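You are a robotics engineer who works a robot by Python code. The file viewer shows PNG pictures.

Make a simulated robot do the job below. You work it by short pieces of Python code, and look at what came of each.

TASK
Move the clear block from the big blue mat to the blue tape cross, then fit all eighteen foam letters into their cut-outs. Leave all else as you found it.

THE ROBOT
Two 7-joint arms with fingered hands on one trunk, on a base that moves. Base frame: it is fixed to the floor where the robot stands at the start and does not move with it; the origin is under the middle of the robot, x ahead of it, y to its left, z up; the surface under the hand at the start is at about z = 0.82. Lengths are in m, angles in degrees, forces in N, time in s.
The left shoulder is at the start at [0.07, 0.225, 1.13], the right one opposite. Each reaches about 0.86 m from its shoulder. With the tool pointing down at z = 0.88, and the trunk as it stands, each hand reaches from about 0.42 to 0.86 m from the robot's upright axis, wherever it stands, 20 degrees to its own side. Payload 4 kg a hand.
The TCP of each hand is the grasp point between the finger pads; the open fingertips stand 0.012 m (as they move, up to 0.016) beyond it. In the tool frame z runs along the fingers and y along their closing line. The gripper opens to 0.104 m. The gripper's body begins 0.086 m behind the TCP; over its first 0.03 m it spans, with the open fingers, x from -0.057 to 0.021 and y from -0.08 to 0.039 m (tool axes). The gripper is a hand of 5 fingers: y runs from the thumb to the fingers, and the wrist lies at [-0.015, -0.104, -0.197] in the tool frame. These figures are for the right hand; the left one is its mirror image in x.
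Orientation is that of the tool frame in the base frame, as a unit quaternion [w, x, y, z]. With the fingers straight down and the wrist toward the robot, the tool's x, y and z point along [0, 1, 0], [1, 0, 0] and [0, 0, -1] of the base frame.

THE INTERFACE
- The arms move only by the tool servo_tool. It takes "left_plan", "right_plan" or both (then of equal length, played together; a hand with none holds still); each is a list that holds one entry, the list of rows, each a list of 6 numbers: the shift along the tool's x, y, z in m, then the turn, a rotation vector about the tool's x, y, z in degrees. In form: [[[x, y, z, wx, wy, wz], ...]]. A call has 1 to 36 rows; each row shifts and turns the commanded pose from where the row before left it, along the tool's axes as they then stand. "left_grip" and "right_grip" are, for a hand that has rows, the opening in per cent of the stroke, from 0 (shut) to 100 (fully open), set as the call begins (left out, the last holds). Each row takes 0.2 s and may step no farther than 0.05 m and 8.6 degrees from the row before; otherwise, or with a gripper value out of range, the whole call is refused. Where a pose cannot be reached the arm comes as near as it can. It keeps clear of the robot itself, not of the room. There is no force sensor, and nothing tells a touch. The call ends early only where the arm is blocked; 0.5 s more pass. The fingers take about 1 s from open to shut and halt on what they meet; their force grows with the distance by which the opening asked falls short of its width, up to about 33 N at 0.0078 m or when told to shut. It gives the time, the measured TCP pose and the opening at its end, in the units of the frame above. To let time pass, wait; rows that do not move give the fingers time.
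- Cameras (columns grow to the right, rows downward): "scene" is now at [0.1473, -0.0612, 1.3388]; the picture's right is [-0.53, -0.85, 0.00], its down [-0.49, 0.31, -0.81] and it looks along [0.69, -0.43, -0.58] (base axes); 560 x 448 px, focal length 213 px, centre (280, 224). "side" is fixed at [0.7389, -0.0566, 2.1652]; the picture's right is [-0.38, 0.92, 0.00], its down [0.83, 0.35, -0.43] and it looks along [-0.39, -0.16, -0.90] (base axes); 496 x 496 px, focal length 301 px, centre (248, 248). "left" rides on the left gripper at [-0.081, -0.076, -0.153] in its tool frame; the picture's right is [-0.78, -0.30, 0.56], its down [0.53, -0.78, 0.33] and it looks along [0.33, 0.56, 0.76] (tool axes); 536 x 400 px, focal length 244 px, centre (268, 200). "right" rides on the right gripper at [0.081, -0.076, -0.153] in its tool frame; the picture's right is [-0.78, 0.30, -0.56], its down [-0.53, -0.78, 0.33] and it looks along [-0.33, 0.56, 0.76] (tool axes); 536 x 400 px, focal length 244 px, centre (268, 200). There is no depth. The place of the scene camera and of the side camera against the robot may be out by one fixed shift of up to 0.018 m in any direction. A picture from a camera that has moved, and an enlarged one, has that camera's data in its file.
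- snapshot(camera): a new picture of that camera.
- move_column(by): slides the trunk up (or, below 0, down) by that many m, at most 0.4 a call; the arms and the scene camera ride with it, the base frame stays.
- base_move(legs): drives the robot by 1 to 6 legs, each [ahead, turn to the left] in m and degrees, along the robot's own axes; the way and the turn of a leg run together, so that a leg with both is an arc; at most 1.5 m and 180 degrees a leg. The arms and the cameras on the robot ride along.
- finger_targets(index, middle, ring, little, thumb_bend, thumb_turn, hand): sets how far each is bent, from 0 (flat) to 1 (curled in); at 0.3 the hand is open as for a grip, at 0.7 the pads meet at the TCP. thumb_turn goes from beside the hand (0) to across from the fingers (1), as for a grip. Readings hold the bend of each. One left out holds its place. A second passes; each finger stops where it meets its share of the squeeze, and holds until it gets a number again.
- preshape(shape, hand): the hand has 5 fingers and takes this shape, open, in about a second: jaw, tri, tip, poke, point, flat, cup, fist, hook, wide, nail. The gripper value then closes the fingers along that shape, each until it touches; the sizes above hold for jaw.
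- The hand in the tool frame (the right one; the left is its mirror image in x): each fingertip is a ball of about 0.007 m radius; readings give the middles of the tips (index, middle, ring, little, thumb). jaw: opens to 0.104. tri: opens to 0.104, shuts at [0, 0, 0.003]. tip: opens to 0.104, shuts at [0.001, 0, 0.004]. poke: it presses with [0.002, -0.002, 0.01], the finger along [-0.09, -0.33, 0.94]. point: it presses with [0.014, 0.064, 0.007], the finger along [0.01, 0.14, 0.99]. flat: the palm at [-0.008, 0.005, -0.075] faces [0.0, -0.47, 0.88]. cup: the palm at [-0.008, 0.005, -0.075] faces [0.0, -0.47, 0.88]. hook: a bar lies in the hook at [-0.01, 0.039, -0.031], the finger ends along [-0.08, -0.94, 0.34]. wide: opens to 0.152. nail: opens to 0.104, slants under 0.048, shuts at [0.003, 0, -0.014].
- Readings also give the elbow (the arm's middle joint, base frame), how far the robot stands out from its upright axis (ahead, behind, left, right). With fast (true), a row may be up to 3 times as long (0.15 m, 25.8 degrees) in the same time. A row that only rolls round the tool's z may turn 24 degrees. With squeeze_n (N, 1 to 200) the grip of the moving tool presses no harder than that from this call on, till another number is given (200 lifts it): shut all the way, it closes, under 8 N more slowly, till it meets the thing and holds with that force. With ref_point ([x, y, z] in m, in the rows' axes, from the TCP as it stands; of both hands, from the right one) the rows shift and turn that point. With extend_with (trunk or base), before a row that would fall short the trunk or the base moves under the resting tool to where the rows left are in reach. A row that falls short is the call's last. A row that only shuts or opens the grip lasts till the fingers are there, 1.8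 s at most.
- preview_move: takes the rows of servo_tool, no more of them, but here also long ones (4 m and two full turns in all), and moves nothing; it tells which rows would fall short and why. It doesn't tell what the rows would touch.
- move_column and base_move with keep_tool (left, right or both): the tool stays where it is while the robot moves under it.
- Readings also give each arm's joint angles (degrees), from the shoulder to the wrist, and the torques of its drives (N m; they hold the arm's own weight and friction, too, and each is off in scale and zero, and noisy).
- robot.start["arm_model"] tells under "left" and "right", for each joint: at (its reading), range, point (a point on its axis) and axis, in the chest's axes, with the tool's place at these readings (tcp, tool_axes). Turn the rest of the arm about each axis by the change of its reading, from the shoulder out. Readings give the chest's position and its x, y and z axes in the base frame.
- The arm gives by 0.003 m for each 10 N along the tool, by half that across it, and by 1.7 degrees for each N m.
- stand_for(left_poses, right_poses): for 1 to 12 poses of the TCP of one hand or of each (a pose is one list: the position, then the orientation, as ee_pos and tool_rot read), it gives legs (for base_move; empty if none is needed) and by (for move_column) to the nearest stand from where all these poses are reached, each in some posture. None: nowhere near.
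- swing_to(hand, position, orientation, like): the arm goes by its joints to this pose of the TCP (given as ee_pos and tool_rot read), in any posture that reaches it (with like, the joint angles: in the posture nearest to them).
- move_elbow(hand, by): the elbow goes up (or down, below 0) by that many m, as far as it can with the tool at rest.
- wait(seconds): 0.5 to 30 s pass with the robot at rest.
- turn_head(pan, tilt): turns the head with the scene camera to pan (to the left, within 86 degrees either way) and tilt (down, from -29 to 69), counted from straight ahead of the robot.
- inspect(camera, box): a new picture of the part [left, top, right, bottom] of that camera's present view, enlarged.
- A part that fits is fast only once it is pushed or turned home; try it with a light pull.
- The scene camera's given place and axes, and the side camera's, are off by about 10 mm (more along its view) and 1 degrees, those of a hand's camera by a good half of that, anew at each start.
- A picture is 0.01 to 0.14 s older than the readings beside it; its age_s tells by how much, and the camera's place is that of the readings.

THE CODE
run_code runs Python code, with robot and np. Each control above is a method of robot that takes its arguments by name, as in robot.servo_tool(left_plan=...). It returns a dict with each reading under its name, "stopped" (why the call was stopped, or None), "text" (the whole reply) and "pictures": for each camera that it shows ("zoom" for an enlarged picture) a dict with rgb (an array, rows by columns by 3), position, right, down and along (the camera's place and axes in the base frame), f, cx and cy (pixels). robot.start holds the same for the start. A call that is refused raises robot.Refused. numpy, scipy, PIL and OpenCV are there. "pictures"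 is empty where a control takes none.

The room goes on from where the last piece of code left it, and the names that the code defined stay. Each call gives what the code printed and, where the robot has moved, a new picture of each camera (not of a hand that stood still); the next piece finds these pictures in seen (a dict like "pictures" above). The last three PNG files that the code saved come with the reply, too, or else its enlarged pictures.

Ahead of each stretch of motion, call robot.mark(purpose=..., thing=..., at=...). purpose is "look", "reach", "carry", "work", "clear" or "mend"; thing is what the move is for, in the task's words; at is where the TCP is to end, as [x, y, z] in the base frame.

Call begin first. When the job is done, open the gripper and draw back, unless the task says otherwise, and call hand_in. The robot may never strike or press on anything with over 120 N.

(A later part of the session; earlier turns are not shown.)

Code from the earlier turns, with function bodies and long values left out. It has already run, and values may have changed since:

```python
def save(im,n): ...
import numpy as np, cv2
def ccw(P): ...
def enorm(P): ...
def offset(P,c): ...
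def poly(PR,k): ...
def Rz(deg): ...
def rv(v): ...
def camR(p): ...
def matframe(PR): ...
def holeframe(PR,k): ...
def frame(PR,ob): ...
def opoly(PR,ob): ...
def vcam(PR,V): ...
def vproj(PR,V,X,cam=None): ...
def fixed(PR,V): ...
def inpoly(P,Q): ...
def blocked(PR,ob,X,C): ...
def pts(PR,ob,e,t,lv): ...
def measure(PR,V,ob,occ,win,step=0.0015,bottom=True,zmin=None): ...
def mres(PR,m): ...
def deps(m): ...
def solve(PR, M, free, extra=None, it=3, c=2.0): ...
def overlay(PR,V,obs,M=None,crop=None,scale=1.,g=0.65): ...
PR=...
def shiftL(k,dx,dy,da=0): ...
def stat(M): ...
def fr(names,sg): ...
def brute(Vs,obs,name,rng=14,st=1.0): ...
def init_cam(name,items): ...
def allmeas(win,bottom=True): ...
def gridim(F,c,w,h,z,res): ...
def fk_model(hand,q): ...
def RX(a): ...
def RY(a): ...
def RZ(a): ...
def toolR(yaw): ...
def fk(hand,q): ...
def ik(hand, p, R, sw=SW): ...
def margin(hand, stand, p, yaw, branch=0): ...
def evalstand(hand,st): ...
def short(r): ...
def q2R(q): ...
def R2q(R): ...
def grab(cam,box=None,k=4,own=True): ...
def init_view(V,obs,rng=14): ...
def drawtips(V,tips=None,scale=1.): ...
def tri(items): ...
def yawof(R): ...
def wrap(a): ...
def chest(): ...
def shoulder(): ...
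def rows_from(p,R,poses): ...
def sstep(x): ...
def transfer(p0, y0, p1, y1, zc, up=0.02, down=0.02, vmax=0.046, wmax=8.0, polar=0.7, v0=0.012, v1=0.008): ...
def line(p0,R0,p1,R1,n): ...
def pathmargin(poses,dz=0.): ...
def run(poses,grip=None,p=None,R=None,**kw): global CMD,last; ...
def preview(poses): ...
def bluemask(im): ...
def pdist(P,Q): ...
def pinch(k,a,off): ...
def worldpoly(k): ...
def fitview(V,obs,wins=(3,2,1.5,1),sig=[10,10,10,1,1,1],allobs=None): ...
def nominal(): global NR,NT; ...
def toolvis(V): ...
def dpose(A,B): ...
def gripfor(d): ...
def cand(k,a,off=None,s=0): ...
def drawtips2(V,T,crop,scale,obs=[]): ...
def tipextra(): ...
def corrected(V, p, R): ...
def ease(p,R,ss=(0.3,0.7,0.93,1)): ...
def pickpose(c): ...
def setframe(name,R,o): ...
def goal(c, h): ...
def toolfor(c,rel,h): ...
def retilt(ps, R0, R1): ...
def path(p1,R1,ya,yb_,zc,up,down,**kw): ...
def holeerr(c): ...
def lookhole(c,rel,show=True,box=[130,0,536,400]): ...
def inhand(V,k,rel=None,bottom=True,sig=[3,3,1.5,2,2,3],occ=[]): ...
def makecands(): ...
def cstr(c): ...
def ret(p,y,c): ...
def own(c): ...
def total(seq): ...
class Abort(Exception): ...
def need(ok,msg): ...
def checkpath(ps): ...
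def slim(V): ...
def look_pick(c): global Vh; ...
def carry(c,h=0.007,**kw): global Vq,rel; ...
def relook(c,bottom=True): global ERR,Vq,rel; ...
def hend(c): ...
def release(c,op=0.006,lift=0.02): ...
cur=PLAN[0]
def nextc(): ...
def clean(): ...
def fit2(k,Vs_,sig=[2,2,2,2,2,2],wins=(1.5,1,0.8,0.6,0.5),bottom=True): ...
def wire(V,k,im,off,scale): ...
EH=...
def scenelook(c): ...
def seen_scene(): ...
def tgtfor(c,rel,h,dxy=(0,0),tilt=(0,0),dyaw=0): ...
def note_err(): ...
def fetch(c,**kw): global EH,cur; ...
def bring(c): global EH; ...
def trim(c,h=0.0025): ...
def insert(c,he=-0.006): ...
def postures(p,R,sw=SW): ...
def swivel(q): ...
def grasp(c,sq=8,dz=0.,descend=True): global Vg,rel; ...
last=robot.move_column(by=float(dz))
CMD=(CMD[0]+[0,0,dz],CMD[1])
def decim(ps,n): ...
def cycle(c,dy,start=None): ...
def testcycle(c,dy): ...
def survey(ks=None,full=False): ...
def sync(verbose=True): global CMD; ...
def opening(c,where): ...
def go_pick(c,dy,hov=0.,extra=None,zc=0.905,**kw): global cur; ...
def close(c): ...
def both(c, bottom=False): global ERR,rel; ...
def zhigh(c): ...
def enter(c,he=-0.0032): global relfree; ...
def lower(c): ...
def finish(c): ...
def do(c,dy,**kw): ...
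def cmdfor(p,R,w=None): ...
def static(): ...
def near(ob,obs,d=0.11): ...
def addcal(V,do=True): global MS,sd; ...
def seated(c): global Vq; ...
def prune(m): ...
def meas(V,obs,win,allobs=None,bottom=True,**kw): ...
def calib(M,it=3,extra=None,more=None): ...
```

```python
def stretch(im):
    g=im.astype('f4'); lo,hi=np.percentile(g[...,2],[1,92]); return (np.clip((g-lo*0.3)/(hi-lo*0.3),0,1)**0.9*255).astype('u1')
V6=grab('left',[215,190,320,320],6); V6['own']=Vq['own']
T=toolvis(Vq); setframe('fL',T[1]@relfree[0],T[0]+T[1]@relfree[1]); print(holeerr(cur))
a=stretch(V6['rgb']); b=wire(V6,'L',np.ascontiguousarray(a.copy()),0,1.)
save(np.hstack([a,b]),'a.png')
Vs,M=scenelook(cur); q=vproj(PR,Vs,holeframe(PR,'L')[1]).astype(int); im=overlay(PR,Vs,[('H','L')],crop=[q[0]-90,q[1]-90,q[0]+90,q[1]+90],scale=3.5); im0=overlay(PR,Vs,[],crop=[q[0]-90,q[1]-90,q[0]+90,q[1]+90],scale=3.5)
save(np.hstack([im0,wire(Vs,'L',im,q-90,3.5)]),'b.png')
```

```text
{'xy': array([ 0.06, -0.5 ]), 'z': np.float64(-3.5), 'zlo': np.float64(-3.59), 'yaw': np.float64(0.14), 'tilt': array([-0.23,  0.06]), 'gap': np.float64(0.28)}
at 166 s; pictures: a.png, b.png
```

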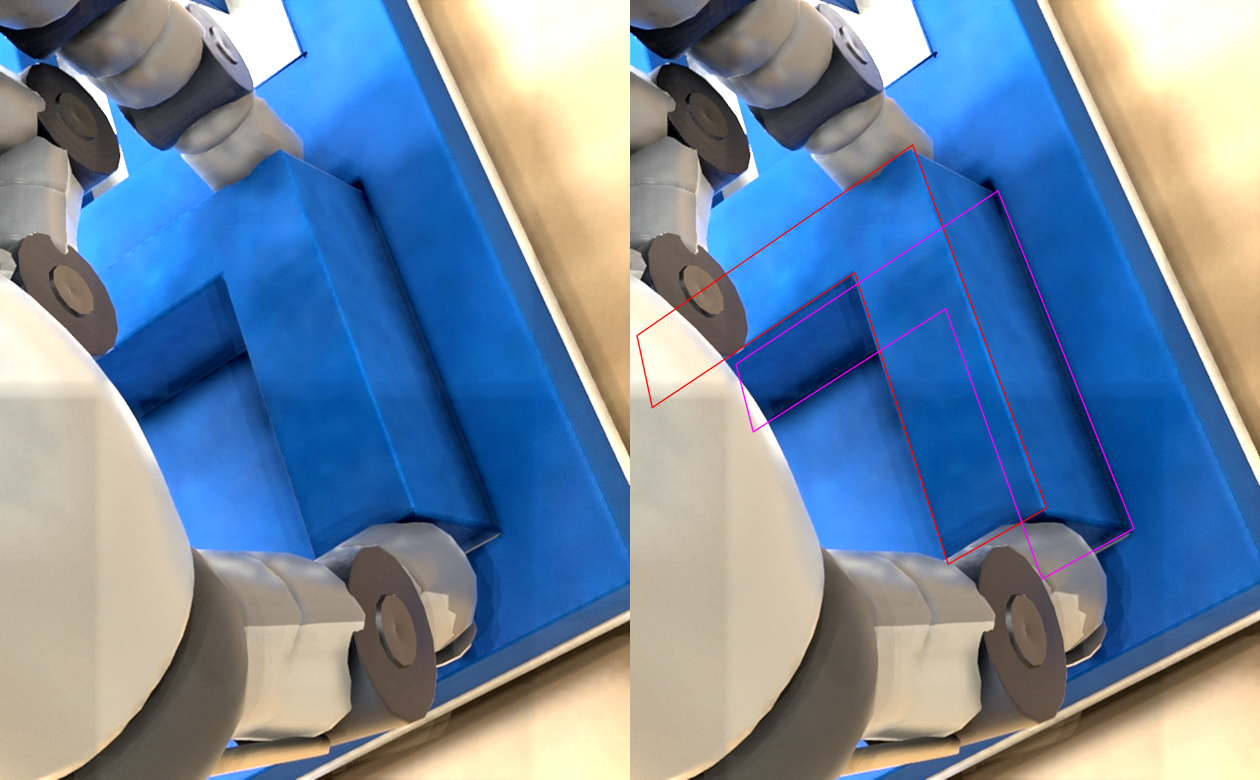

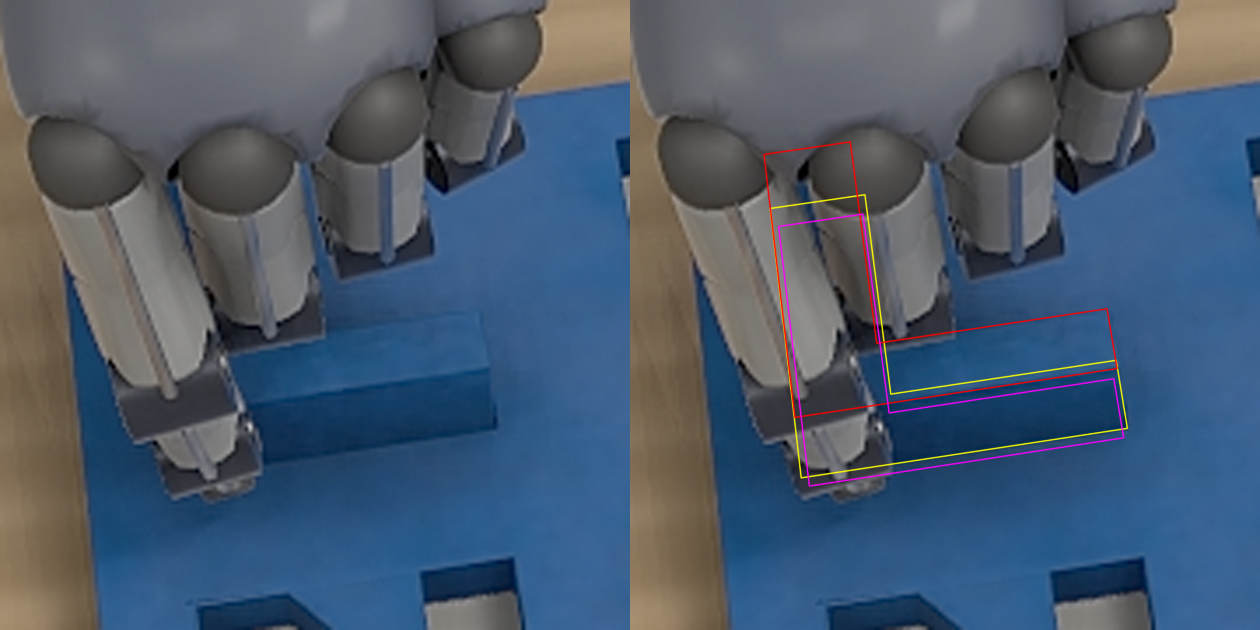

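```python
rel=relfree; ERR=holeerr(cur)
def inhand(V,k,rel=None,bottom=True,sig=None,occ=[],wins=None):
    T=toolvis(V) if V['cam']=='left' else None; name='f'+k
    if rel is not None: setframe(name,T[1]@rel[0],T[0]+T[1]@rel[1])
    ob=('F',k,name); f0=PR[name].copy(); best=None
    for ws in ([wins] if wins else [(1.0,0.8,0.6,0.6),(3,3,2,1.5,1,0.8,0.6)]):
        PR[name]=f0.copy()
        for win in ws:
            m=measure(PR,V,ob,[ob]+occ,win,step=0.001,bottom=bottom and win<2.5)
            sd=solve(PR,[m],{name:(f0,sig or ([2,2,1.5,2,2,3] if bottom else [1,1,.8,1.2,1.2,1.2]))},c=1.5)
        sc=np.sum(np.exp(-0.5*(mres(PR,m)/1.0)**2)/m['sig'])
        if best is None or sc>best[0]*1.03: best=(sc,PR[name].copy(),m,sd)
    _,PR[name],m,sd=best
    R,o=frame(PR,ob); return ((T[1].T@R,T[1].T@(o-T[0])) if T else None),m,sd[name]
lower(cur); release(cur,op=opening(cur,'mat')); clean()
```

```text
t=167.2 rows=2 stopped=None err mm [ 0.5 -1.2 -1.2] deg [-0.05  0.05  0.23] w=45.5 q [55.4, 73.5, -90.5, 89.7, -63.9, 74.7, 55.8] chest z 1.2833
  opening mat +8 mm, room 3.1
t=169.4 rows=5 stopped=None err mm [-0.6  0.  -0.1] deg [-0.08 -0.11  0.23] w=58.1 q [57.0, 75.6, -89.4, 92.6, -63.9, 76.7, 57.6] chest z 1.2833
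SEATED? L n=175 med|r|=0.16px 0.046mm out=0.01 xy [ 0.45 -0.31] z -11.27 yaw 0.09 tilt [ 0.18 -0.71] sd [0.23 0.1  0.38 0.27 0.25 0.12] | view n=766 med|r|=0.19px 0.066mm out=0.01
at 169 s; pictures: scene, left, side, c.png
```

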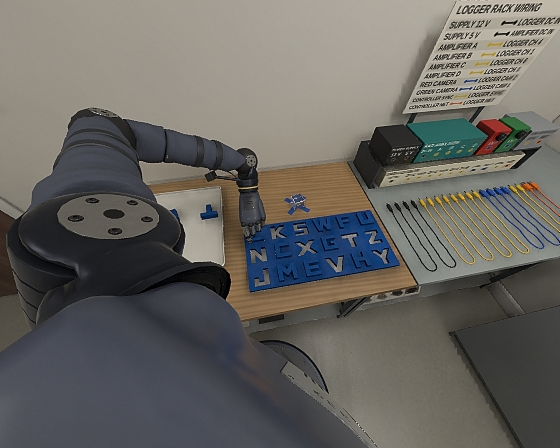

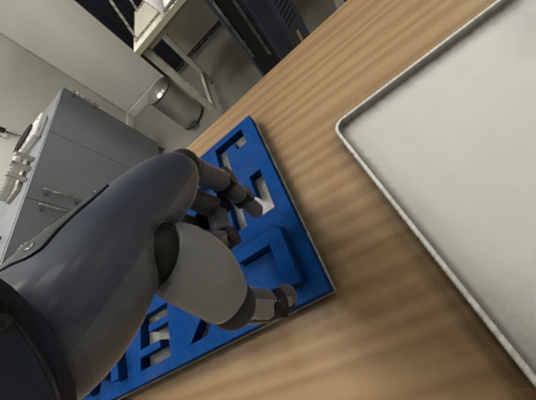

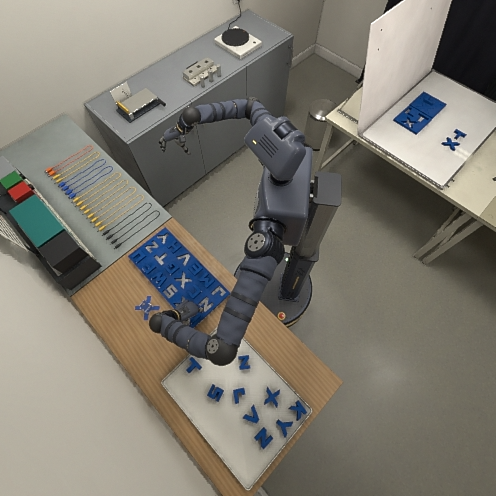

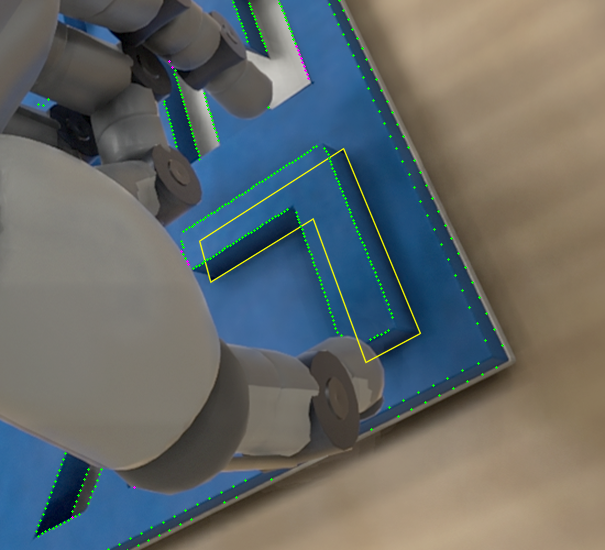

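```python
sync(); CAND=makecands(); OKS=survey(); print(last['left_joint angles'],swivel(last['left_joint angles']))
```

```text
sync [-0.08  0.17  0.01] [0.056 0.029 0.051] rms 0.89 tip dev 0.99
OK  T a180 off0 s0 y0 -21 y1 -203 margin 22 (33 22) span 66 rim 38 n 27 {} dy 184 25 26 
OK  T a270 off0 s0 y0 69 y1 -113 margin 14 (14 52) span 30 rim 21 n 27 {} dy -86 13 26 
OK  S a0 off0 s0 y0 85 y1 -23 margin 16 (20 30) span 65 rim 116 n 18 {} dy -71 12 17 
OK  S a180 off0 s0 y0 -95 y1 -203 margin 28 (31 39) span 65 rim 116 n 18 {} dy 109 16 17 
OK  S a180 off0 s180 y0 -95 y1 -23 margin 22 (31 30) span 65 rim 116 n 15 {} dy 109 16 14 
OK  S a90 off0 s180 y0 175 y1 247 margin 14 (14 41) span 60 rim 95 n 15 {} dy 19 10 14 
OK  S a270 off0 s0 y0 -5 y1 -113 margin 28 (39 41) span 60 rim 95 n 18 {} dy -161 22 17 
OK  S a270 off0 s0 y0 -5 y1 -113 margin 28 (39 41) span 60 rim 95 n 18 {} dy 199 27 17 
OK  N a0 off18 s180 y0 -24 y1 -203 margin 24 (42 38) span 65 rim 85 n 26 {} dy 180 25 25 
OK  N a0 off-18 s180 y0 -24 y1 -203 margin 26 (36 41) span 65 rim 49 n 26 {} dy 180 25 25 
OK  J a180 off15.3 s0 y0 -146 y1 -203 margin 15 (17 28) span 65 rim 147 n 15 {} dy 58 11 14 
OK  Y a0 off0 s0 y0 79 y1 -23 margin 14 (34 23) span 52 rim 21 n 28 {} dy -77 15 27 
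OK  Y a270 off-14 s0 y0 -11 y1 -113 margin 34 (40 47) span 30 rim 54 n 28 {} dy -167 23 27 
OK  Y a270 off-14 s0 y0 -11 y1 -113 margin 34 (40 47) span 30 rim 54 n 28 {} dy 193 26 27 
OK  X a180 off0 s0 y0 -80 y1 -203 margin 18 (22 45) span 37 rim 55 n 20 {} dy 124 18 19 
OK  X a180 off0 s180 y0 -80 y1 -23 margin 12 (22 23) span 37 rim 55 n 19 {} dy 124 18 18 
OK  X a270 off0 s0 y0 10 y1 -113 margin 17 (24 29) span 41 rim 47 n 20 {} dy -146 20 19 
OK  X a270 off0 s0 y0 10 y1 -113 margin 17 (24 29) span 41 rim 47 n 20 {} dy 214 29 19 
OK  X a270 off0 s180 y0 10 y1 -293 margin 12 (24 12) span 41 rim 47 n 42 {} dy 214 29 40 
OK  Z a0 off0 s0 y0 29 y1 -23 margin 10 (14 29) span 65 rim 33 n 21 {} dy -126 18 20 
OK  Z a0 off0 s0 y0 29 y1 -23 margin 10 (14 29) span 65 rim 33 n 21 {} dy 234 31 20 
OK  Z a180 off0 s180 y0 -151 y1 -23 margin 13 (14 29) span 65 rim 33 n 21 {} dy 54 10 20 
OK  Z a270 off20 s0 y0 -61 y1 -113 margin 26 (26 49) span 58 rim 41 n 21 {} dy 144 20 20 
OK  Z a270 off-20 s0 y0 -61 y1 -113 margin 20 (20 51) span 58 rim 17 n 20 {} dy 144 20 20 
OK  K a270 off0 s0 y0 -31 y1 -113 margin 27 (31 34) span 42 rim -5 n 19 {} dy 173 24 18 
[57.0, 75.6, -89.4, 92.6, -63.9, 76.7, 57.6] 108.02591506266091
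at 169 s; pictures: scene, side
```

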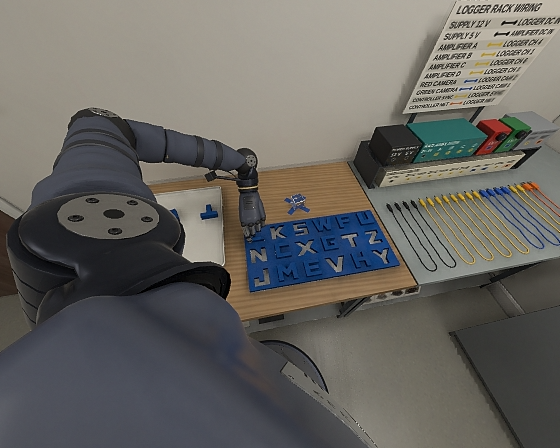

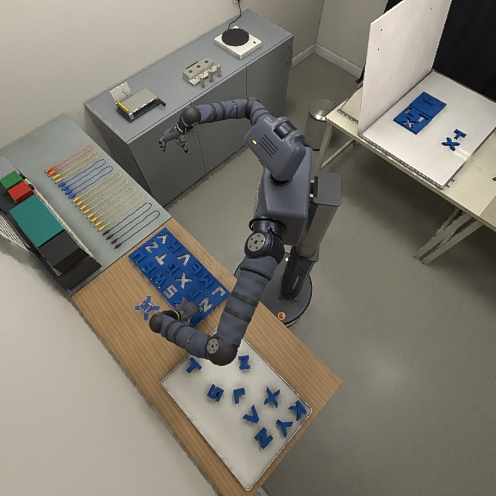

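```python
do(cand('J',180),58)
```

```text
J a180 off15.3 s0 y0 -146 y1 -203 margin 15 (17 28) span 65 rim 147 n 15 {}
  opening tray +11 mm, room 4.7
path rows 12 margin 14 wall gap 0.12 | every row is in reach
t=172.3 rows=12 stopped=None err mm [ 1.   0.5 -0. ] deg [-0.05  0.15 -0.09] w=60.1 q [50.4, 90.7, -135.4, 49.6, 7.9, 75.9, 17.0] chest z 1.2812
hover view n=2299 med|r|=0.26px 0.125mm out=0.01 own [ 0.86 -1.1   0.09  0.03  0.01 -0.06] | letter n=177 med|r|=0.37px 0.089mm out=0.00 tool-cmd [ 2.26 -0.47  0.59] [-0.02  0.08 -0.04]
  cal h 25.435 th 21.28 clr 0.846 dep 11.28 zmat 837.02 ztray 824.68 mat [ 405.96 -549.35 -113.15] left [ 0.53  0.01  4.03 -0.02  0.13  0.14]
  at grasp, tool axes [ 1.55 -1.57 -0.57]
t=173.6 rows=1 stopped=None err mm [ 1.   0.1 -0.3] deg [ 0.    0.   -0.09] w=44.8 q [50.4, 90.6, -135.4, 49.6, 7.9, 75.8, 17.0] chest z 1.2812
tips [0.0001 0.0282 0.0035] [-0.0002 -0.0326  0.0026] span 60.8 of 64.8
grasp: tool-wanted [ 2.19 -0.89  0.31] [-0.01  0.02 -0.07] | letter n=260 med|r|=0.21px 0.051mm out=0.00 moved [ 0.63  0.49 -0.19  0.36 -0.53  0.31] tip depth 3.6 3.4
path rows 14 margin 15 wall gap 0.13 | every row is in reach
t=176.9 rows=14 stopped=None err mm [ 0.9 -0.8 -0.3] deg [ 0.18 -0.04  0.32] w=45.9 q [48.1, 72.8, -84.9, 118.1, -77.1, 62.9, 85.2] chest z 1.2777
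  view n=746 med|r|=0.17px 0.047mm out=0.02 | letter n=246 med|r|=0.25px 0.059mm out=0.00 sd [0.1  0.04 0.13 0.12 0.15 0.1 ] slip [-0.1  -0.05  0.09] [ 0.03  0.35 -0.23]
  ERR xy [0.06 1.81] z 12.13 yaw 0.53 tilt [-0.01 -0.14] gap -1.17 tool-cmd [ 1.66 -0.82  0.16] [ 0.2  -0.04  0.29] tips [0.0001, 0.0282, 0.0035] [-0.0002, -0.0326, 0.0026]
t=177.9 rows=3 stopped=None err mm [ 0.5  0.3 -1.2] deg [ 0.06  0.04 -0.14] w=45.9 q [47.1, 71.7, -85.4, 117.2, -78.1, 62.3, 84.4] chest z 1.2777
  view n=691 med|r|=0.18px 0.046mm out=0.03 | letter n=246 med|r|=0.25px 0.060mm out=0.01 sd [0.09 0.04 0.13 0.12 0.14 0.09] slip [-0.01 -0.   -0.02] [ 0.06  0.03 -0.02]
  ERR xy [-0.6 -1.3] z 2.35 yaw -0.33 tilt [ 0.07 -0.24] gap -0.58 tool-cmd [0.62 0.36 0.05] [ 0.01  0.03 -0.05] tips [0.0001, 0.0282, 0.0035] [-0.0002, -0.0326, 0.0026]
  last correction [ 0.63 -0.63 -0.04] [-0.08  0.03  0.19]
t=179.0 rows=4 stopped=None err mm [-0.8  2.1  2.3] deg [ 0.1   0.26 -0.27] w=45.9 q [46.8, 71.3, -85.5, 116.4, -78.1, 62.1, 83.9] chest z 1.2778
  view n=648 med|r|=0.16px 0.043mm out=0.02 | letter n=178 med|r|=0.19px 0.046mm out=0.01 sd [0.2  0.05 0.26 0.25 0.19 0.12] slip [ 0.26 -0.42 -0.  ] [-1.57  0.93  0.01]
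  ERR xy [ 0.77 -1.25] z -1.68 yaw -0.31 tilt [-1.68 -1.16] gap -0.50 tool-cmd [-0.05  0.19  1.6 ] [ 0.14  0.15 -0.24] tips [0.0004, 0.0281, 0.004] [0.0, -0.0332, 0.0028]
  two views ['n=178 med|r|=0.30px 0.070mm out=0.00', 'n=64 med|r|=0.27px 0.134mm out=0.00'] xy [-0.07 -0.45] z -0.48 yaw -0.46 tilt [-1.86 -0.14] gap 0.24
  highest corner 0.41
Traceback (most recent call last):
  File "code68", line 1, in <module>
    do(cand('J',180),58)
    ~~^^^^^^^^^^^^^^^^^^
Abort: not entered
at 179 s; pictures: scene, left, side, b.png, a.png
```

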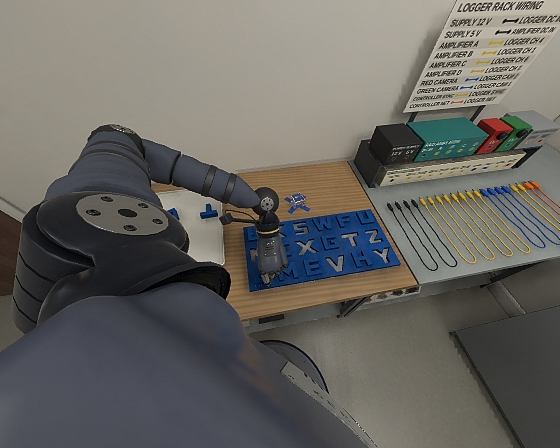

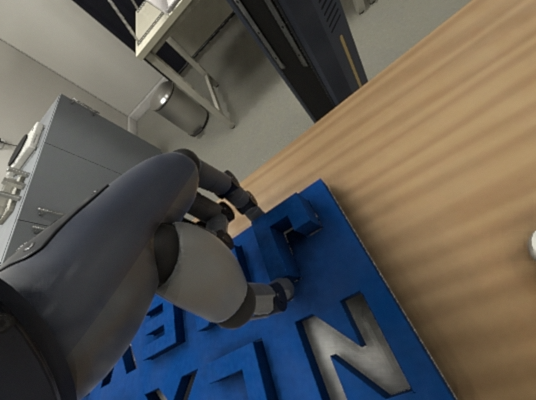

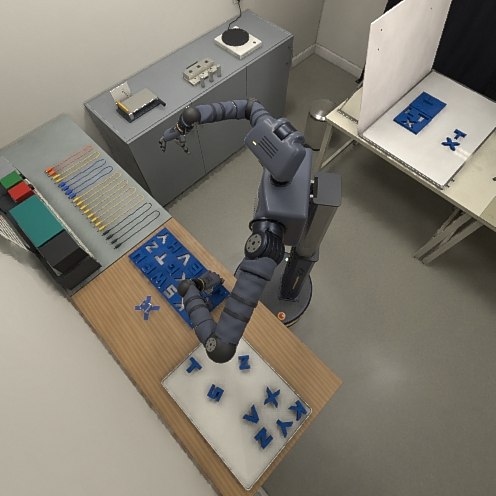

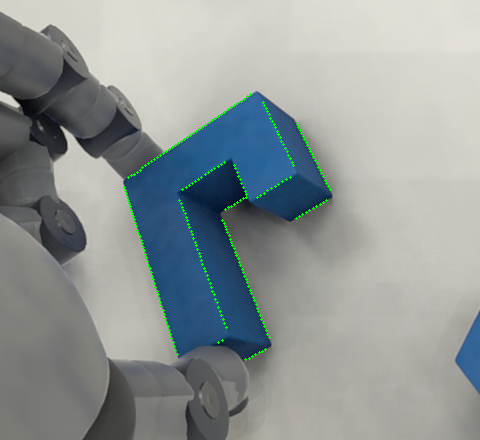

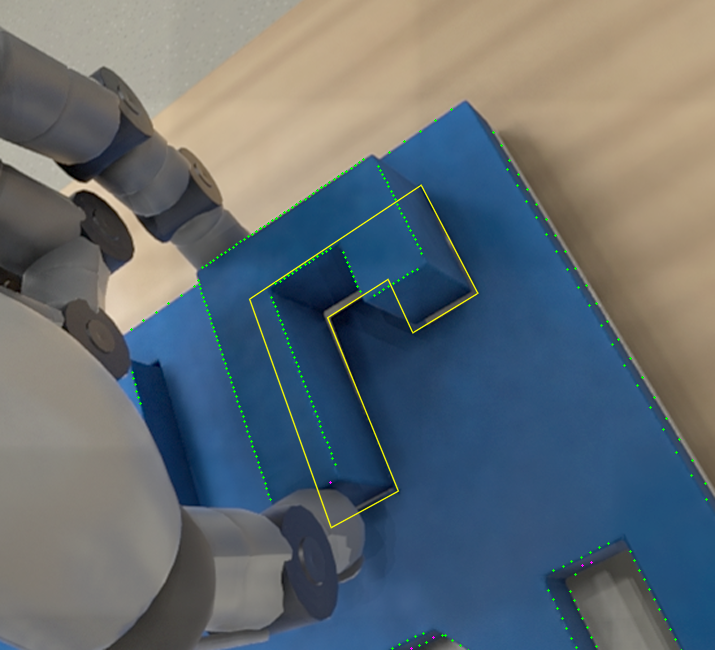

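```python
def slide(c,dxy,dyaw=0.,he=-0.0035,ease_=0.0012):
    global rel
    Rg,_=goal(c,0); d=Rg@np.r_[dxy,0]*1e-3; p,R=CMD; R2=Rz(dyaw)@R
    o=p+R@relfree[1]; p2=o+d-R2@relfree[1]
    robot.mark(purpose='mend',thing='foam letter '+c['k'],at=p2.tolist())
    need(run([(p+(p2-p)*0.4+[0,0,ease_],R2),(p2+[0,0,ease_],R2),(p2+[0,0,ease_*0.3],R2),(p2-[0,0,0.0008],R2)]),'stopped')
    rel=relfree; relook(c,bottom=False); note_err(); both(c); print('  highest corner %.2f'%zhigh(c))
T=toolvis(Vq); setframe('fJ',T[1]@relfree[0],T[0]+T[1]@relfree[1]); print('if rigid',holeerr(cur))
slide(cur,(-0.15,1.0),0.3)
```

```text
if rigid {'xy': array([ 0.16, -1.07]), 'z': np.float64(-1.69), 'zlo': np.float64(-1.79), 'yaw': np.float64(-0.32), 'tilt': array([-0.09, -0.25]), 'gap': np.float64(-0.35)}
t=180.0 rows=4 stopped=None err mm [-0.4  0.6  2.4] deg [-0.12 -0.02 -0.06] w=45.9 q [46.6, 71.5, -85.5, 116.5, -78.2, 61.7, 84.0] chest z 1.2782
  view n=658 med|r|=0.17px 0.045mm out=0.02 | letter n=178 med|r|=0.20px 0.048mm out=0.01 sd [0.2  0.05 0.26 0.26 0.19 0.12] slip [-0.01 -0.08 -0.  ] [-2.6   0.88 -0.61]
  ERR xy [ 0.38 -1.44] z -2.12 yaw 0.69 tilt [-2.48 -1.23] gap -0.84 tool-cmd [-0.55  0.39  1.99] [-0.07  0.01 -0.16] tips [0.0004, 0.0281, 0.004] [-0.0005, -0.0327, 0.0032]
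  two views ['n=178 med|r|=0.33px 0.078mm out=0.00', 'n=65 med|r|=0.23px 0.115mm out=0.00'] xy [-0.52 -0.6 ] z -0.84 yaw 0.54 tilt [-2.66 -0.15] gap 0.06
  highest corner 0.39
at 180 s; pictures: scene, side, a.png
```

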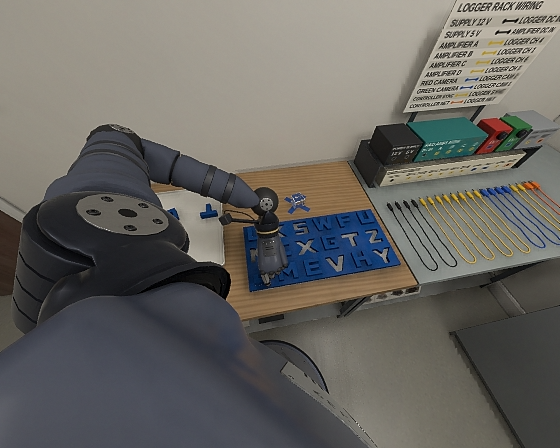

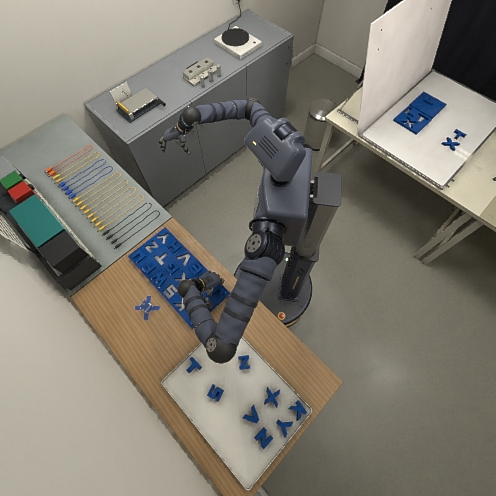

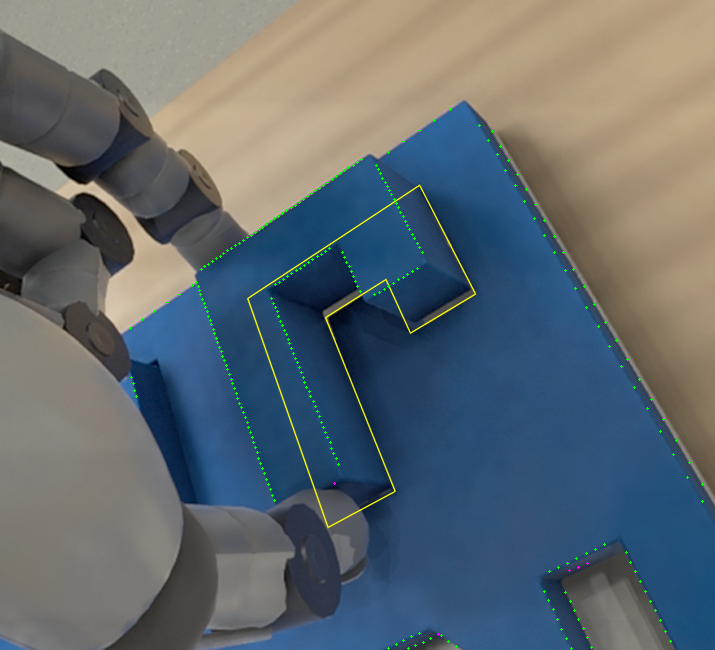

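```python
def retry(c,dxy,dyaw=0.,up=0.0048,he_rel=0.001):
    global rel
    Rg,_=goal(c,0); d=Rg@np.r_[dxy,0]*1e-3; p,R=CMD; R2=Rz(dyaw)@R
    o=p+R@relfree[1]; p2=o+d-R2@relfree[1]
    robot.mark(purpose='mend',thing='foam letter '+c['k'],at=p2.tolist())
    need(run([(p+(p2-p)*0.5+[0,0,up*0.8],R2),(p2+[0,0,up],R2),(p2+[0,0,up-0.0008],R2),(p2+[0,0,up-0.002],R2),(p2+[0,0,he_rel],R2)]),'stopped')
    rel=relfree; relook(c,bottom=False); note_err(); both(c); print('  highest corner %.2f'%zhigh(c))
T=toolvis(Vq); setframe('fJ',T[1]@relfree[0],T[0]+T[1]@relfree[1]); print('if rigid',holeerr(cur))
retry(cur,(0.1,0.35),-0.1)
```

```text
if rigid {'xy': array([ 0.07, -0.56]), 'z': np.float64(-2.15), 'zlo': np.float64(-2.35), 'yaw': np.float64(0.06), 'tilt': array([ 0.12, -0.38]), 'gap': np.float64(0.26)}
t=181.2 rows=5 stopped=None err mm [-0.2  0.3  0.1] deg [ 0.14  0.01 -0.12] w=45.8 q [46.6, 71.3, -85.4, 116.2, -78.2, 61.8, 83.9] chest z 1.2781
  view n=662 med|r|=0.19px 0.049mm out=0.03 | letter n=180 med|r|=0.17px 0.041mm out=0.00 sd [0.2  0.05 0.25 0.25 0.19 0.12] slip [0.1  0.48 0.64] [-0.77  0.75 -0.6 ]
  ERR xy [ 0.79 -0.44] z -3.85 yaw 0.70 tilt [-0.69 -1.04] gap -0.25 tool-cmd [-0.12 -0.1  -0.1 ] [ 0.02  0.02 -0.03] tips [0.0003, 0.029, 0.0039] [0.0002, -0.0327, 0.0029]
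  two views ['n=180 med|r|=0.29px 0.070mm out=0.00', 'n=65 med|r|=0.32px 0.160mm out=0.00'] xy [0.08 0.25] z -2.82 yaw 0.65 tilt [-0.78 -0.17] gap 0.34
  highest corner -2.41
at 181 s; pictures: scene, side, a.png
```

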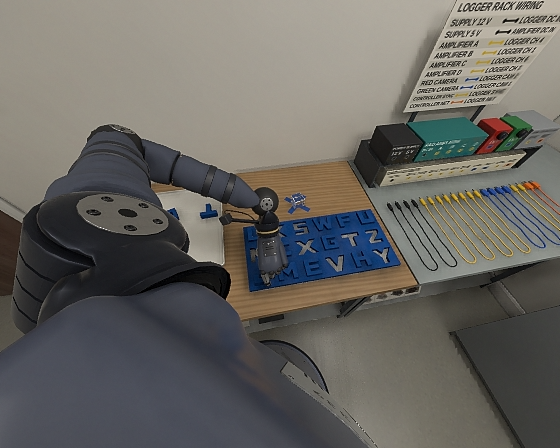

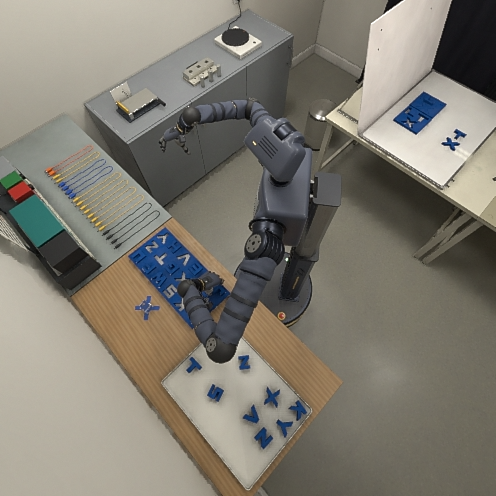

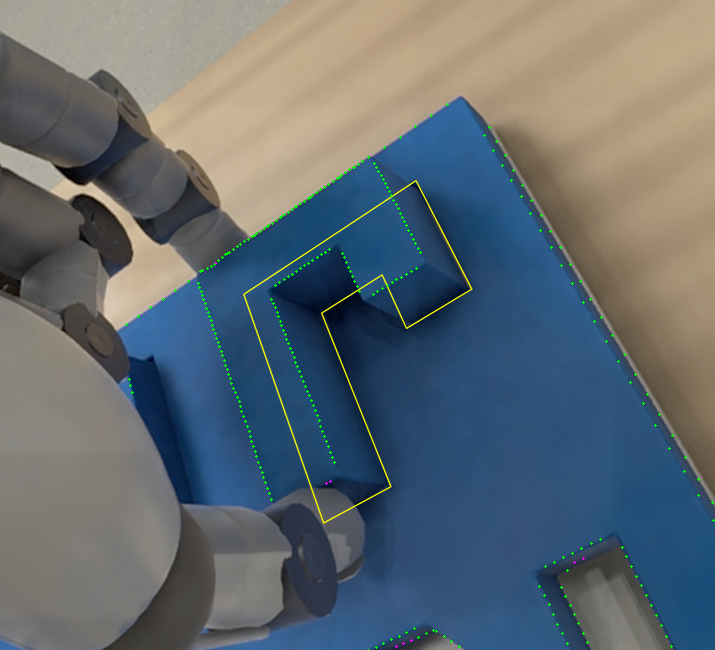

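```python
lower(cur); release(cur,op=opening(cur,'mat')); clean()
sync(); OKS=survey(); print(last['left_joint angles'],swivel(last['left_joint angles']))
```

```text
t=182.2 rows=2 stopped=None err mm [-0.4  0.7 -0.4] deg [ 0.14  0.01 -0.12] w=45.9 q [46.1, 70.9, -85.6, 115.7, -78.5, 61.3, 83.7] chest z 1.2781
  opening mat +8 mm, room 3.2
t=184.2 rows=5 stopped=None err mm [-1.4 -0.1 -0.7] deg [ 0.04 -0.06 -0.12] w=58.6 q [47.6, 72.5, -84.4, 118.3, -77.6, 63.0, 85.3] chest z 1.2781
SEATED? J n=182 med|r|=0.20px 0.054mm out=0.00 xy [0.23 0.44] z -11.29 yaw 0.32 tilt [ 0.21 -0.27] sd [0.13 0.05 0.23 0.23 0.24 0.13] | view n=749 med|r|=0.18px 0.052mm out=0.03
sync [-0.23 -0.1  -0.13] [-0.01  -0.033  0.028] rms 0.86 tip dev 0.56
OK  T a180 off0 s0 y0 -21 y1 -203 margin 22 (33 22) span 66 rim 38 n 27 {} dy 183 25 26 
OK  T a270 off0 s0 y0 69 y1 -113 margin 14 (14 52) span 30 rim 21 n 27 {} dy -87 13 26 
OK  S a0 off0 s0 y0 85 y1 -23 margin 16 (20 30) span 65 rim 116 n 18 {} dy -71 13 17 
OK  S a180 off0 s0 y0 -95 y1 -203 margin 28 (31 39) span 65 rim 116 n 18 {} dy 109 16 17 
OK  S a180 off0 s180 y0 -95 y1 -23 margin 22 (31 30) span 65 rim 116 n 15 {} dy 109 16 14 
OK  S a90 off0 s180 y0 175 y1 247 margin 14 (14 41) span 60 rim 95 n 15 {} dy 19 13 14 
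OK  S a270 off0 s0 y0 -5 y1 -113 margin 28 (39 41) span 60 rim 95 n 18 {} dy -161 22 17 
OK  S a270 off0 s0 y0 -5 y1 -113 margin 28 (39 41) span 60 rim 95 n 18 {} dy 199 27 17 
OK  N a0 off18 s180 y0 -24 y1 -203 margin 24 (42 38) span 65 rim 85 n 26 {} dy 179 24 25 
OK  N a0 off-18 s180 y0 -24 y1 -203 margin 26 (36 41) span 65 rim 49 n 26 {} dy 179 24 25 
OK  Y a0 off0 s0 y0 79 y1 -23 margin 14 (34 23) span 52 rim 21 n 28 {} dy -77 17 27 
OK  Y a270 off-14 s0 y0 -11 y1 -113 margin 34 (40 47) span 30 rim 54 n 28 {} dy -167 23 27 
OK  Y a270 off-14 s0 y0 -11 y1 -113 margin 34 (40 47) span 30 rim 54 n 28 {} dy 193 26 27 
OK  X a180 off0 s0 y0 -80 y1 -203 margin 18 (22 45) span 37 rim 55 n 20 {} dy 124 18 19 
OK  X a180 off0 s180 y0 -80 y1 -23 margin 12 (22 23) span 37 rim 55 n 19 {} dy 124 18 18 
OK  X a270 off0 s0 y0 10 y1 -113 margin 17 (24 29) span 41 rim 47 n 20 {} dy 214 29 19 
OK  X a270 off0 s180 y0 10 y1 -293 margin 12 (24 12) span 41 rim 47 n 42 {} dy 214 29 40 
OK  Z a0 off0 s0 y0 29 y1 -23 margin 10 (14 29) span 65 rim 33 n 21 {} dy -127 18 20 
OK  Z a0 off0 s0 y0 29 y1 -23 margin 10 (14 29) span 65 rim 33 n 21 {} dy 233 31 20 
OK  Z a180 off0 s180 y0 -151 y1 -23 margin 13 (14 29) span 65 rim 33 n 21 {} dy 53 11 20 
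OK  Z a270 off20 s0 y0 -61 y1 -113 margin 26 (26 49) span 58 rim 41 n 21 {} dy 143 20 20 
OK  Z a270 off-20 s0 y0 -61 y1 -113 margin 20 (20 51) span 58 rim 17 n 20 {} dy 143 20 20 
OK  K a270 off0 s0 y0 -31 y1 -113 margin 27 (31 34) span 42 rim -5 n 19 {} dy 172 24 18 
[47.6, 72.5, -84.4, 118.3, -77.6, 63.0, 85.3] 100.30430048114003
at 184 s; pictures: scene, left, side, c.png
```

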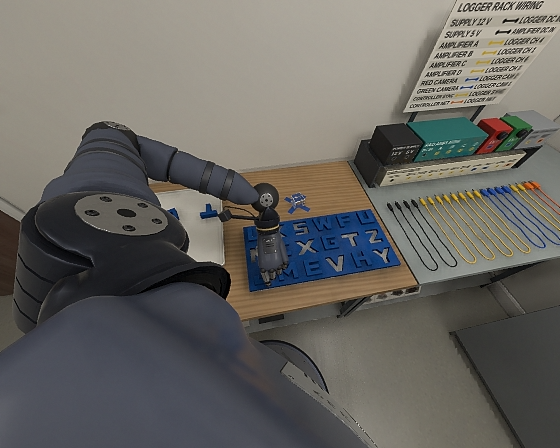

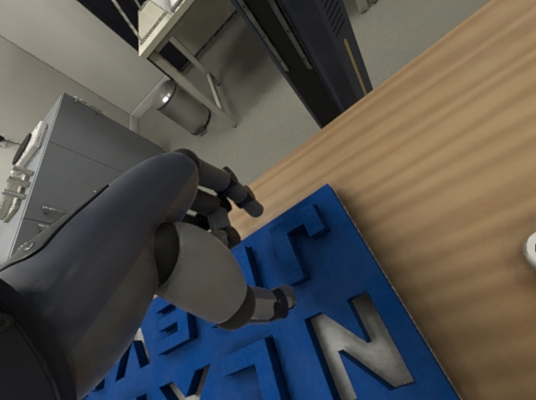

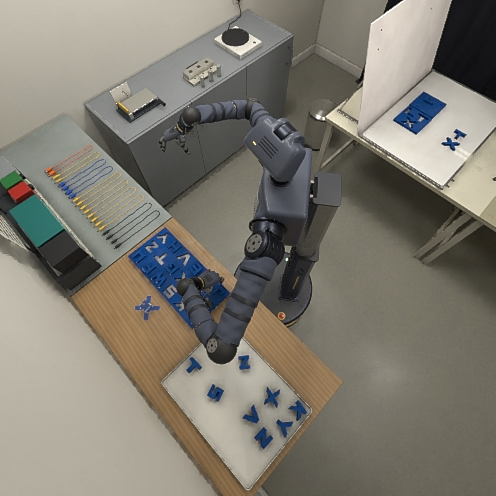

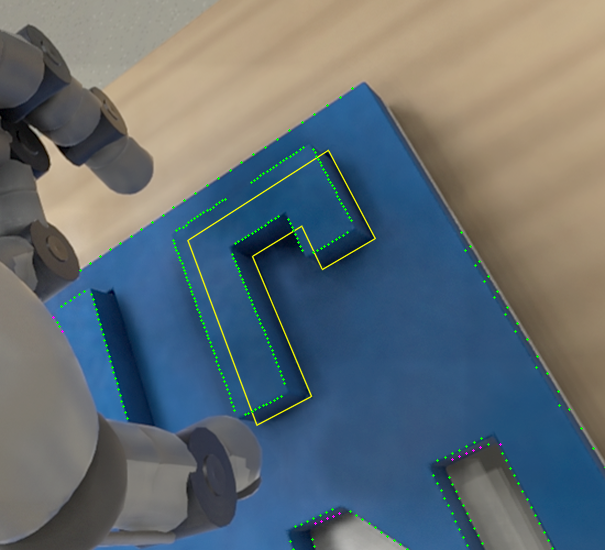

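```python
def cmdfor(p,R,w=None):
    n=len(EH); w=np.array([0.15]+[0.5*0.6**(n-1-i) for i in range(1,n)]) if n>1 else np.array([0.28]); w0=0.35; s=w.sum()+w0
    e=(sum(a*x[0] for a,x in zip(w,EH))+w0*np.array([-0.25,-0.35,-0.1]))/s; r=sum(a*x[1] for a,x in zip(w,EH))/s
    return p-e*1e-3,rv(-r)@R
do(cand('Z',180,s=180),53)
```

```text
Z a180 off0 s180 y0 -151 y1 -23 margin 13 (14 29) span 65 rim 33 n 21 {}
  opening tray +11 mm, room 4.6
path rows 11 margin 13 wall gap 0.23 | every row is in reach
t=186.9 rows=11 stopped=None err mm [ 2.6  1.  -0.3] deg [ 0.02  0.26 -0.19] w=61.2 q [51.8, 107.6, -123.1, 89.4, -16.3, 51.4, 26.5] chest z 1.2805
hover view n=884 med|r|=0.22px 0.102mm out=0.01 own [-0.4   0.97  0.96  0.19  0.09 -0.02] | letter n=198 med|r|=0.24px 0.059mm out=0.01 tool-cmd [1.6  0.26 0.61] [ 0.04  0.25 -0.2 ]
  cal h 25.436 th 21.28 clr 0.846 dep 11.28 zmat 837.00 ztray 824.64 mat [ 405.89 -549.34 -113.16] left [ 0.56 -0.02  3.97 -0.02  0.14  0.14]
  at grasp, tool axes [ 0.59 -1.55 -0.6 ]
t=188.4 rows=1 stopped=None err mm [ 2.9  1.  -0.1] deg [ 0.02  0.26 -0.19] w=45.8 q [51.8, 107.7, -123.0, 89.5, -16.4, 51.3, 26.6] chest z 1.2805
tips [-0.0001  0.0288  0.0047] [ 0.0005 -0.0316  0.0024] span 60.4 of 64.8
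grasp: tool-wanted [ 0.61 -1.47 -0.23] [ 0.01  0.25 -0.17] | letter n=262 med|r|=0.24px 0.058mm out=0.00 moved [ 0.15 -0.57 -0.67  0.01 -0.53  0.14] tip depth 4.8 3.2
path rows 20 margin 13 wall gap 0.21 | every row is in reach
t=194.6 rows=20 stopped=None err mm [-2.3 -0.7  0.8] deg [-0.15 -0.03 -0.18] w=44.9 q [45.2, 1.2, -51.8, 64.4, -3.2, -97.6, 93.1] chest z 1.2822
  view n=750 med|r|=0.18px 0.049mm out=0.01 | letter n=244 med|r|=0.25px 0.061mm out=0.01 sd [0.08 0.05 0.13 0.15 0.1  0.09] slip [ 0.53 -0.09  0.68] [-0.42  0.4   0.67]
  ERR xy [-0.93  1.68] z 11.74 yaw -0.74 tilt [-0.47 -0.32] gap -1.31 tool-cmd [-2.25 -0.75  0.43] [-0.09 -0.01 -0.08] tips [-0.0001, 0.0288, 0.0047] [0.0008, -0.032, 0.0035]
t=195.7 rows=3 stopped=None err mm [-0.7  0.2  0.6] deg [-0.14  0.27 -0.22] w=44.9 q [44.5, 1.5, -51.4, 63.8, -3.1, -96.3, 93.7] chest z 1.2822
  view n=675 med|r|=0.21px 0.056mm out=0.03 | letter n=248 med|r|=0.22px 0.054mm out=0.00 sd [0.08 0.04 0.13 0.15 0.1  0.09] slip [0.06 0.07 0.14] [-0.06  0.05  0.02]
  ERR xy [ 0.7  -0.28] z 2.43 yaw -0.27 tilt [0.06 0.  ] gap 0.02 tool-cmd [-0.67 -0.03  0.2 ] [-0.04  0.13 -0.28] tips [-0.0001, 0.0288, 0.0047] [0.0008, -0.032, 0.0035]
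  last correction [-0.44 -0.31  0.07] [-0.    0.06  0.14]
t=197.0 rows=4 stopped=None err mm [0.1 0.2 1.1] deg [-0.01  0.02  0.06] w=45.2 q [44.4, 0.9, -51.4, 62.3, -3.4, -95.6, 94.3] chest z 1.2822
  view n=638 med|r|=0.21px 0.056mm out=0.03 | letter n=192 med|r|=0.24px 0.060mm out=0.01 sd [0.21 0.09 0.33 0.18 0.25 0.11] slip [-0.26  0.27  0.14] [ 0.07  0.58 -0.56]
  ERR xy [-0.03 -0.4 ] z -3.41 yaw 0.81 tilt [ 0.14 -0.63] gap 0.13 tool-cmd [-0.62 -0.31  0.06] [0.01 0.04 0.09] tips [-0.0001, 0.0288, 0.0047] [-0.0004, -0.0324, 0.0029]
  highest corner -3.10
t=197.9 rows=2 stopped=None err mm [-0.7 -0.3 -0.8] deg [-0.01  0.02  0.06] w=45.0 q [44.2, 0.7, -51.4, 61.4, -3.6, -94.7, 94.5] chest z 1.2821
  opening mat +8 mm, room 3.1
t=200.1 rows=5 stopped=None err mm [-0.2 -0.2  0.4] deg [-0.07  0.12  0.06] w=58.9 q [44.8, 1.3, -50.6, 64.8, -3.4, -97.9, 93.3] chest z 1.2821
SEATED? Z n=211 med|r|=0.14px 0.038mm out=0.00 xy [ 0.52 -0.01] z -11.36 yaw -0.09 tilt [ 0.26 -0.3 ] sd [0.18 0.08 0.32 0.2  0.25 0.1 ] | view n=744 med|r|=0.20px 0.052mm out=0.01
at 200 s; pictures: scene, left, side, b.png, a.png, c.png
```

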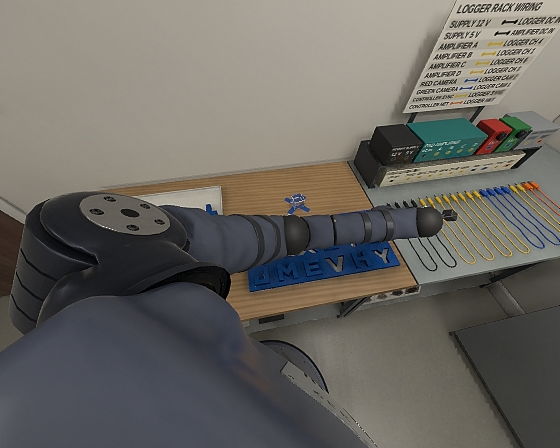

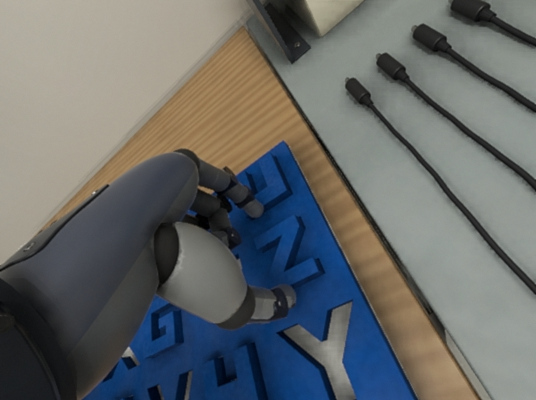

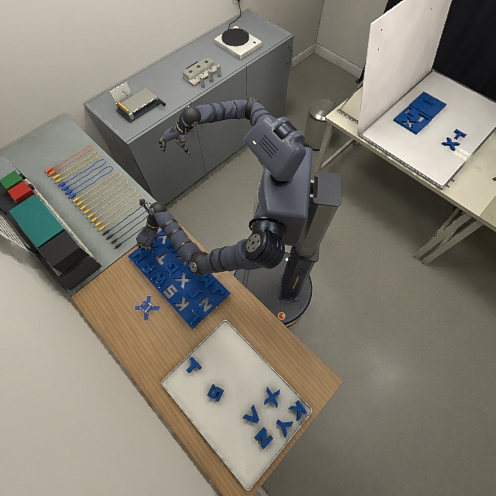

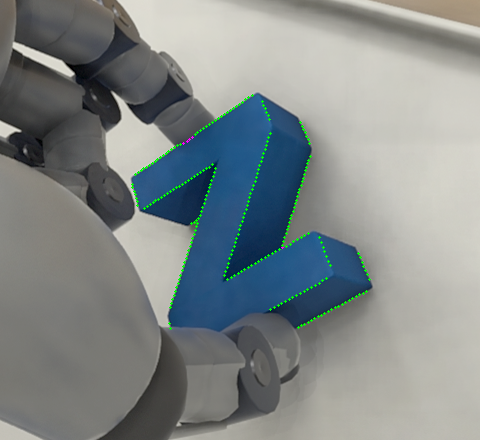

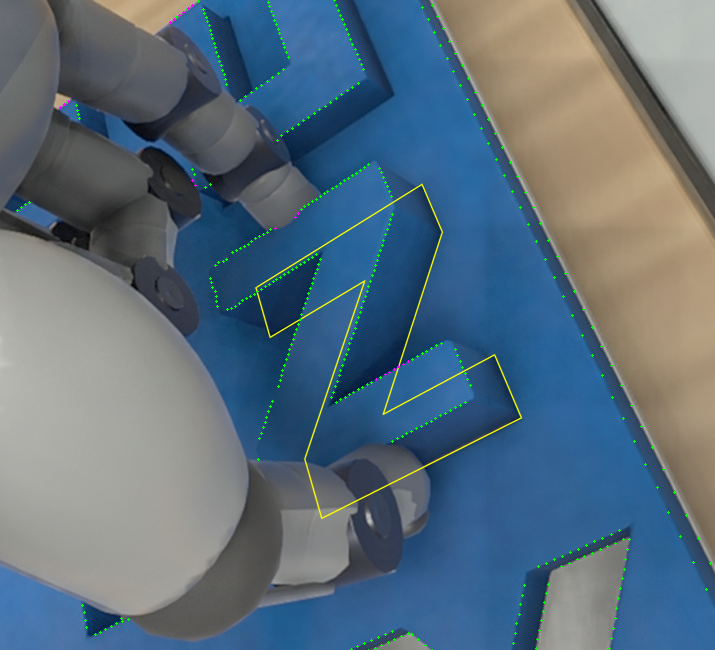

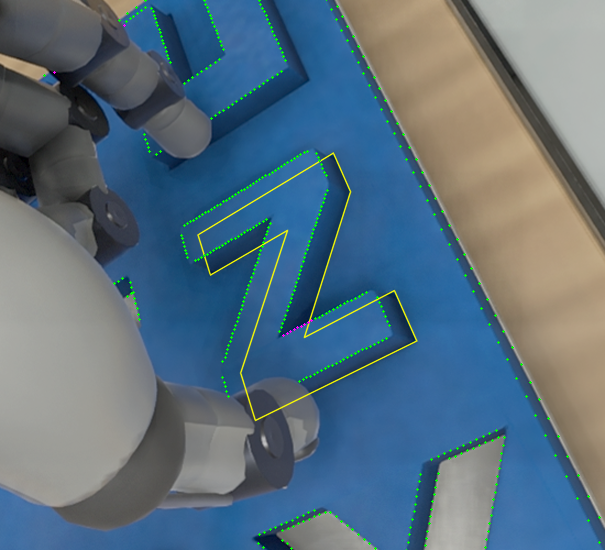

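```python
sync(); OKS=survey(); print(last['left_joint angles'],swivel(last['left_joint angles']))
```

```text
sync [-0.02 -0.08  0.13] [-0.012 -0.022 -0.036] rms 0.84 tip dev 0.71
OK  T a0 off0 s0 y0 159 y1 337 margin 20 (20 29) span 66 rim 38 n 26 {} dy -178 24 25 
OK  T a180 off0 s0 y0 -21 y1 -203 margin 22 (33 22) span 66 rim 38 n 27 {} dy 2 16 26 
OK  T a270 off0 s0 y0 69 y1 -113 margin 14 (14 52) span 30 rim 21 n 27 {} dy 92 16 26 
OK  S a0 off0 s0 y0 85 y1 -23 margin 16 (20 30) span 65 rim 116 n 18 {} dy 108 19 17 
OK  S a0 off0 s180 y0 85 y1 -203 margin 14 (20 39) span 65 rim 116 n 40 {} dy 108 19 38 
OK  S a180 off0 s0 y0 -95 y1 -203 margin 28 (31 39) span 65 rim 116 n 18 {} dy -72 19 17 
OK  S a180 off0 s180 y0 -95 y1 -23 margin 22 (31 30) span 65 rim 116 n 15 {} dy -72 19 14 
OK  S a90 off0 s180 y0 175 y1 247 margin 14 (14 41) span 60 rim 95 n 15 {} dy -162 22 14 
OK  S a270 off0 s0 y0 -5 y1 -113 margin 28 (39 41) span 60 rim 95 n 18 {} dy 18 19 17 
OK  N a90 off0 s0 y0 66 y1 -293 margin 19 (39 19) span 63 rim 32 n 49 {} dy 88 25 47 
OK  N a90 off0 s180 y0 66 y1 -113 margin 12 (39 19) span 63 rim 32 n 26 {} dy 88 25 25 
OK  N a0 off18 s180 y0 -24 y1 -203 margin 24 (42 38) span 65 rim 85 n 26 {} dy -2 25 25 
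OK  N a0 off-18 s180 y0 -24 y1 -203 margin 26 (36 41) span 65 rim 49 n 26 {} dy -2 25 25 
OK  V a180 off0 s0 y0 69 y1 -203 margin 25 (32 48) span 41 rim 110 n 38 {} dy 91 23 36 
OK  Y a0 off0 s0 y0 79 y1 -23 margin 14 (34 23) span 52 rim 21 n 28 {} dy 102 25 27 
OK  Y a270 off-14 s0 y0 -11 y1 -113 margin 34 (40 47) span 30 rim 54 n 28 {} dy 12 25 27 
OK  X a0 off0 s180 y0 100 y1 -203 margin 5 (16 45) span 37 rim 55 n 42 {} dy 123 23 40 
OK  X a180 off0 s0 y0 -80 y1 -203 margin 18 (22 45) span 37 rim 55 n 20 {} dy -57 23 19 
OK  X a180 off0 s180 y0 -80 y1 -23 margin 12 (22 23) span 37 rim 55 n 19 {} dy -57 23 18 
OK  X a270 off0 s0 y0 10 y1 -113 margin 17 (24 29) span 41 rim 47 n 20 {} dy 33 23 19 
OK  X a270 off0 s180 y0 10 y1 -293 margin 12 (24 12) span 41 rim 47 n 42 {} dy 33 23 40 
OK  K a270 off0 s0 y0 -31 y1 -113 margin 27 (31 34) span 42 rim -5 n 19 {} dy -9 26 18 
[44.8, 1.3, -50.6, 64.8, -3.4, -97.9, 93.3] 36.85125272528972
at 200 s; pictures: scene, side
```

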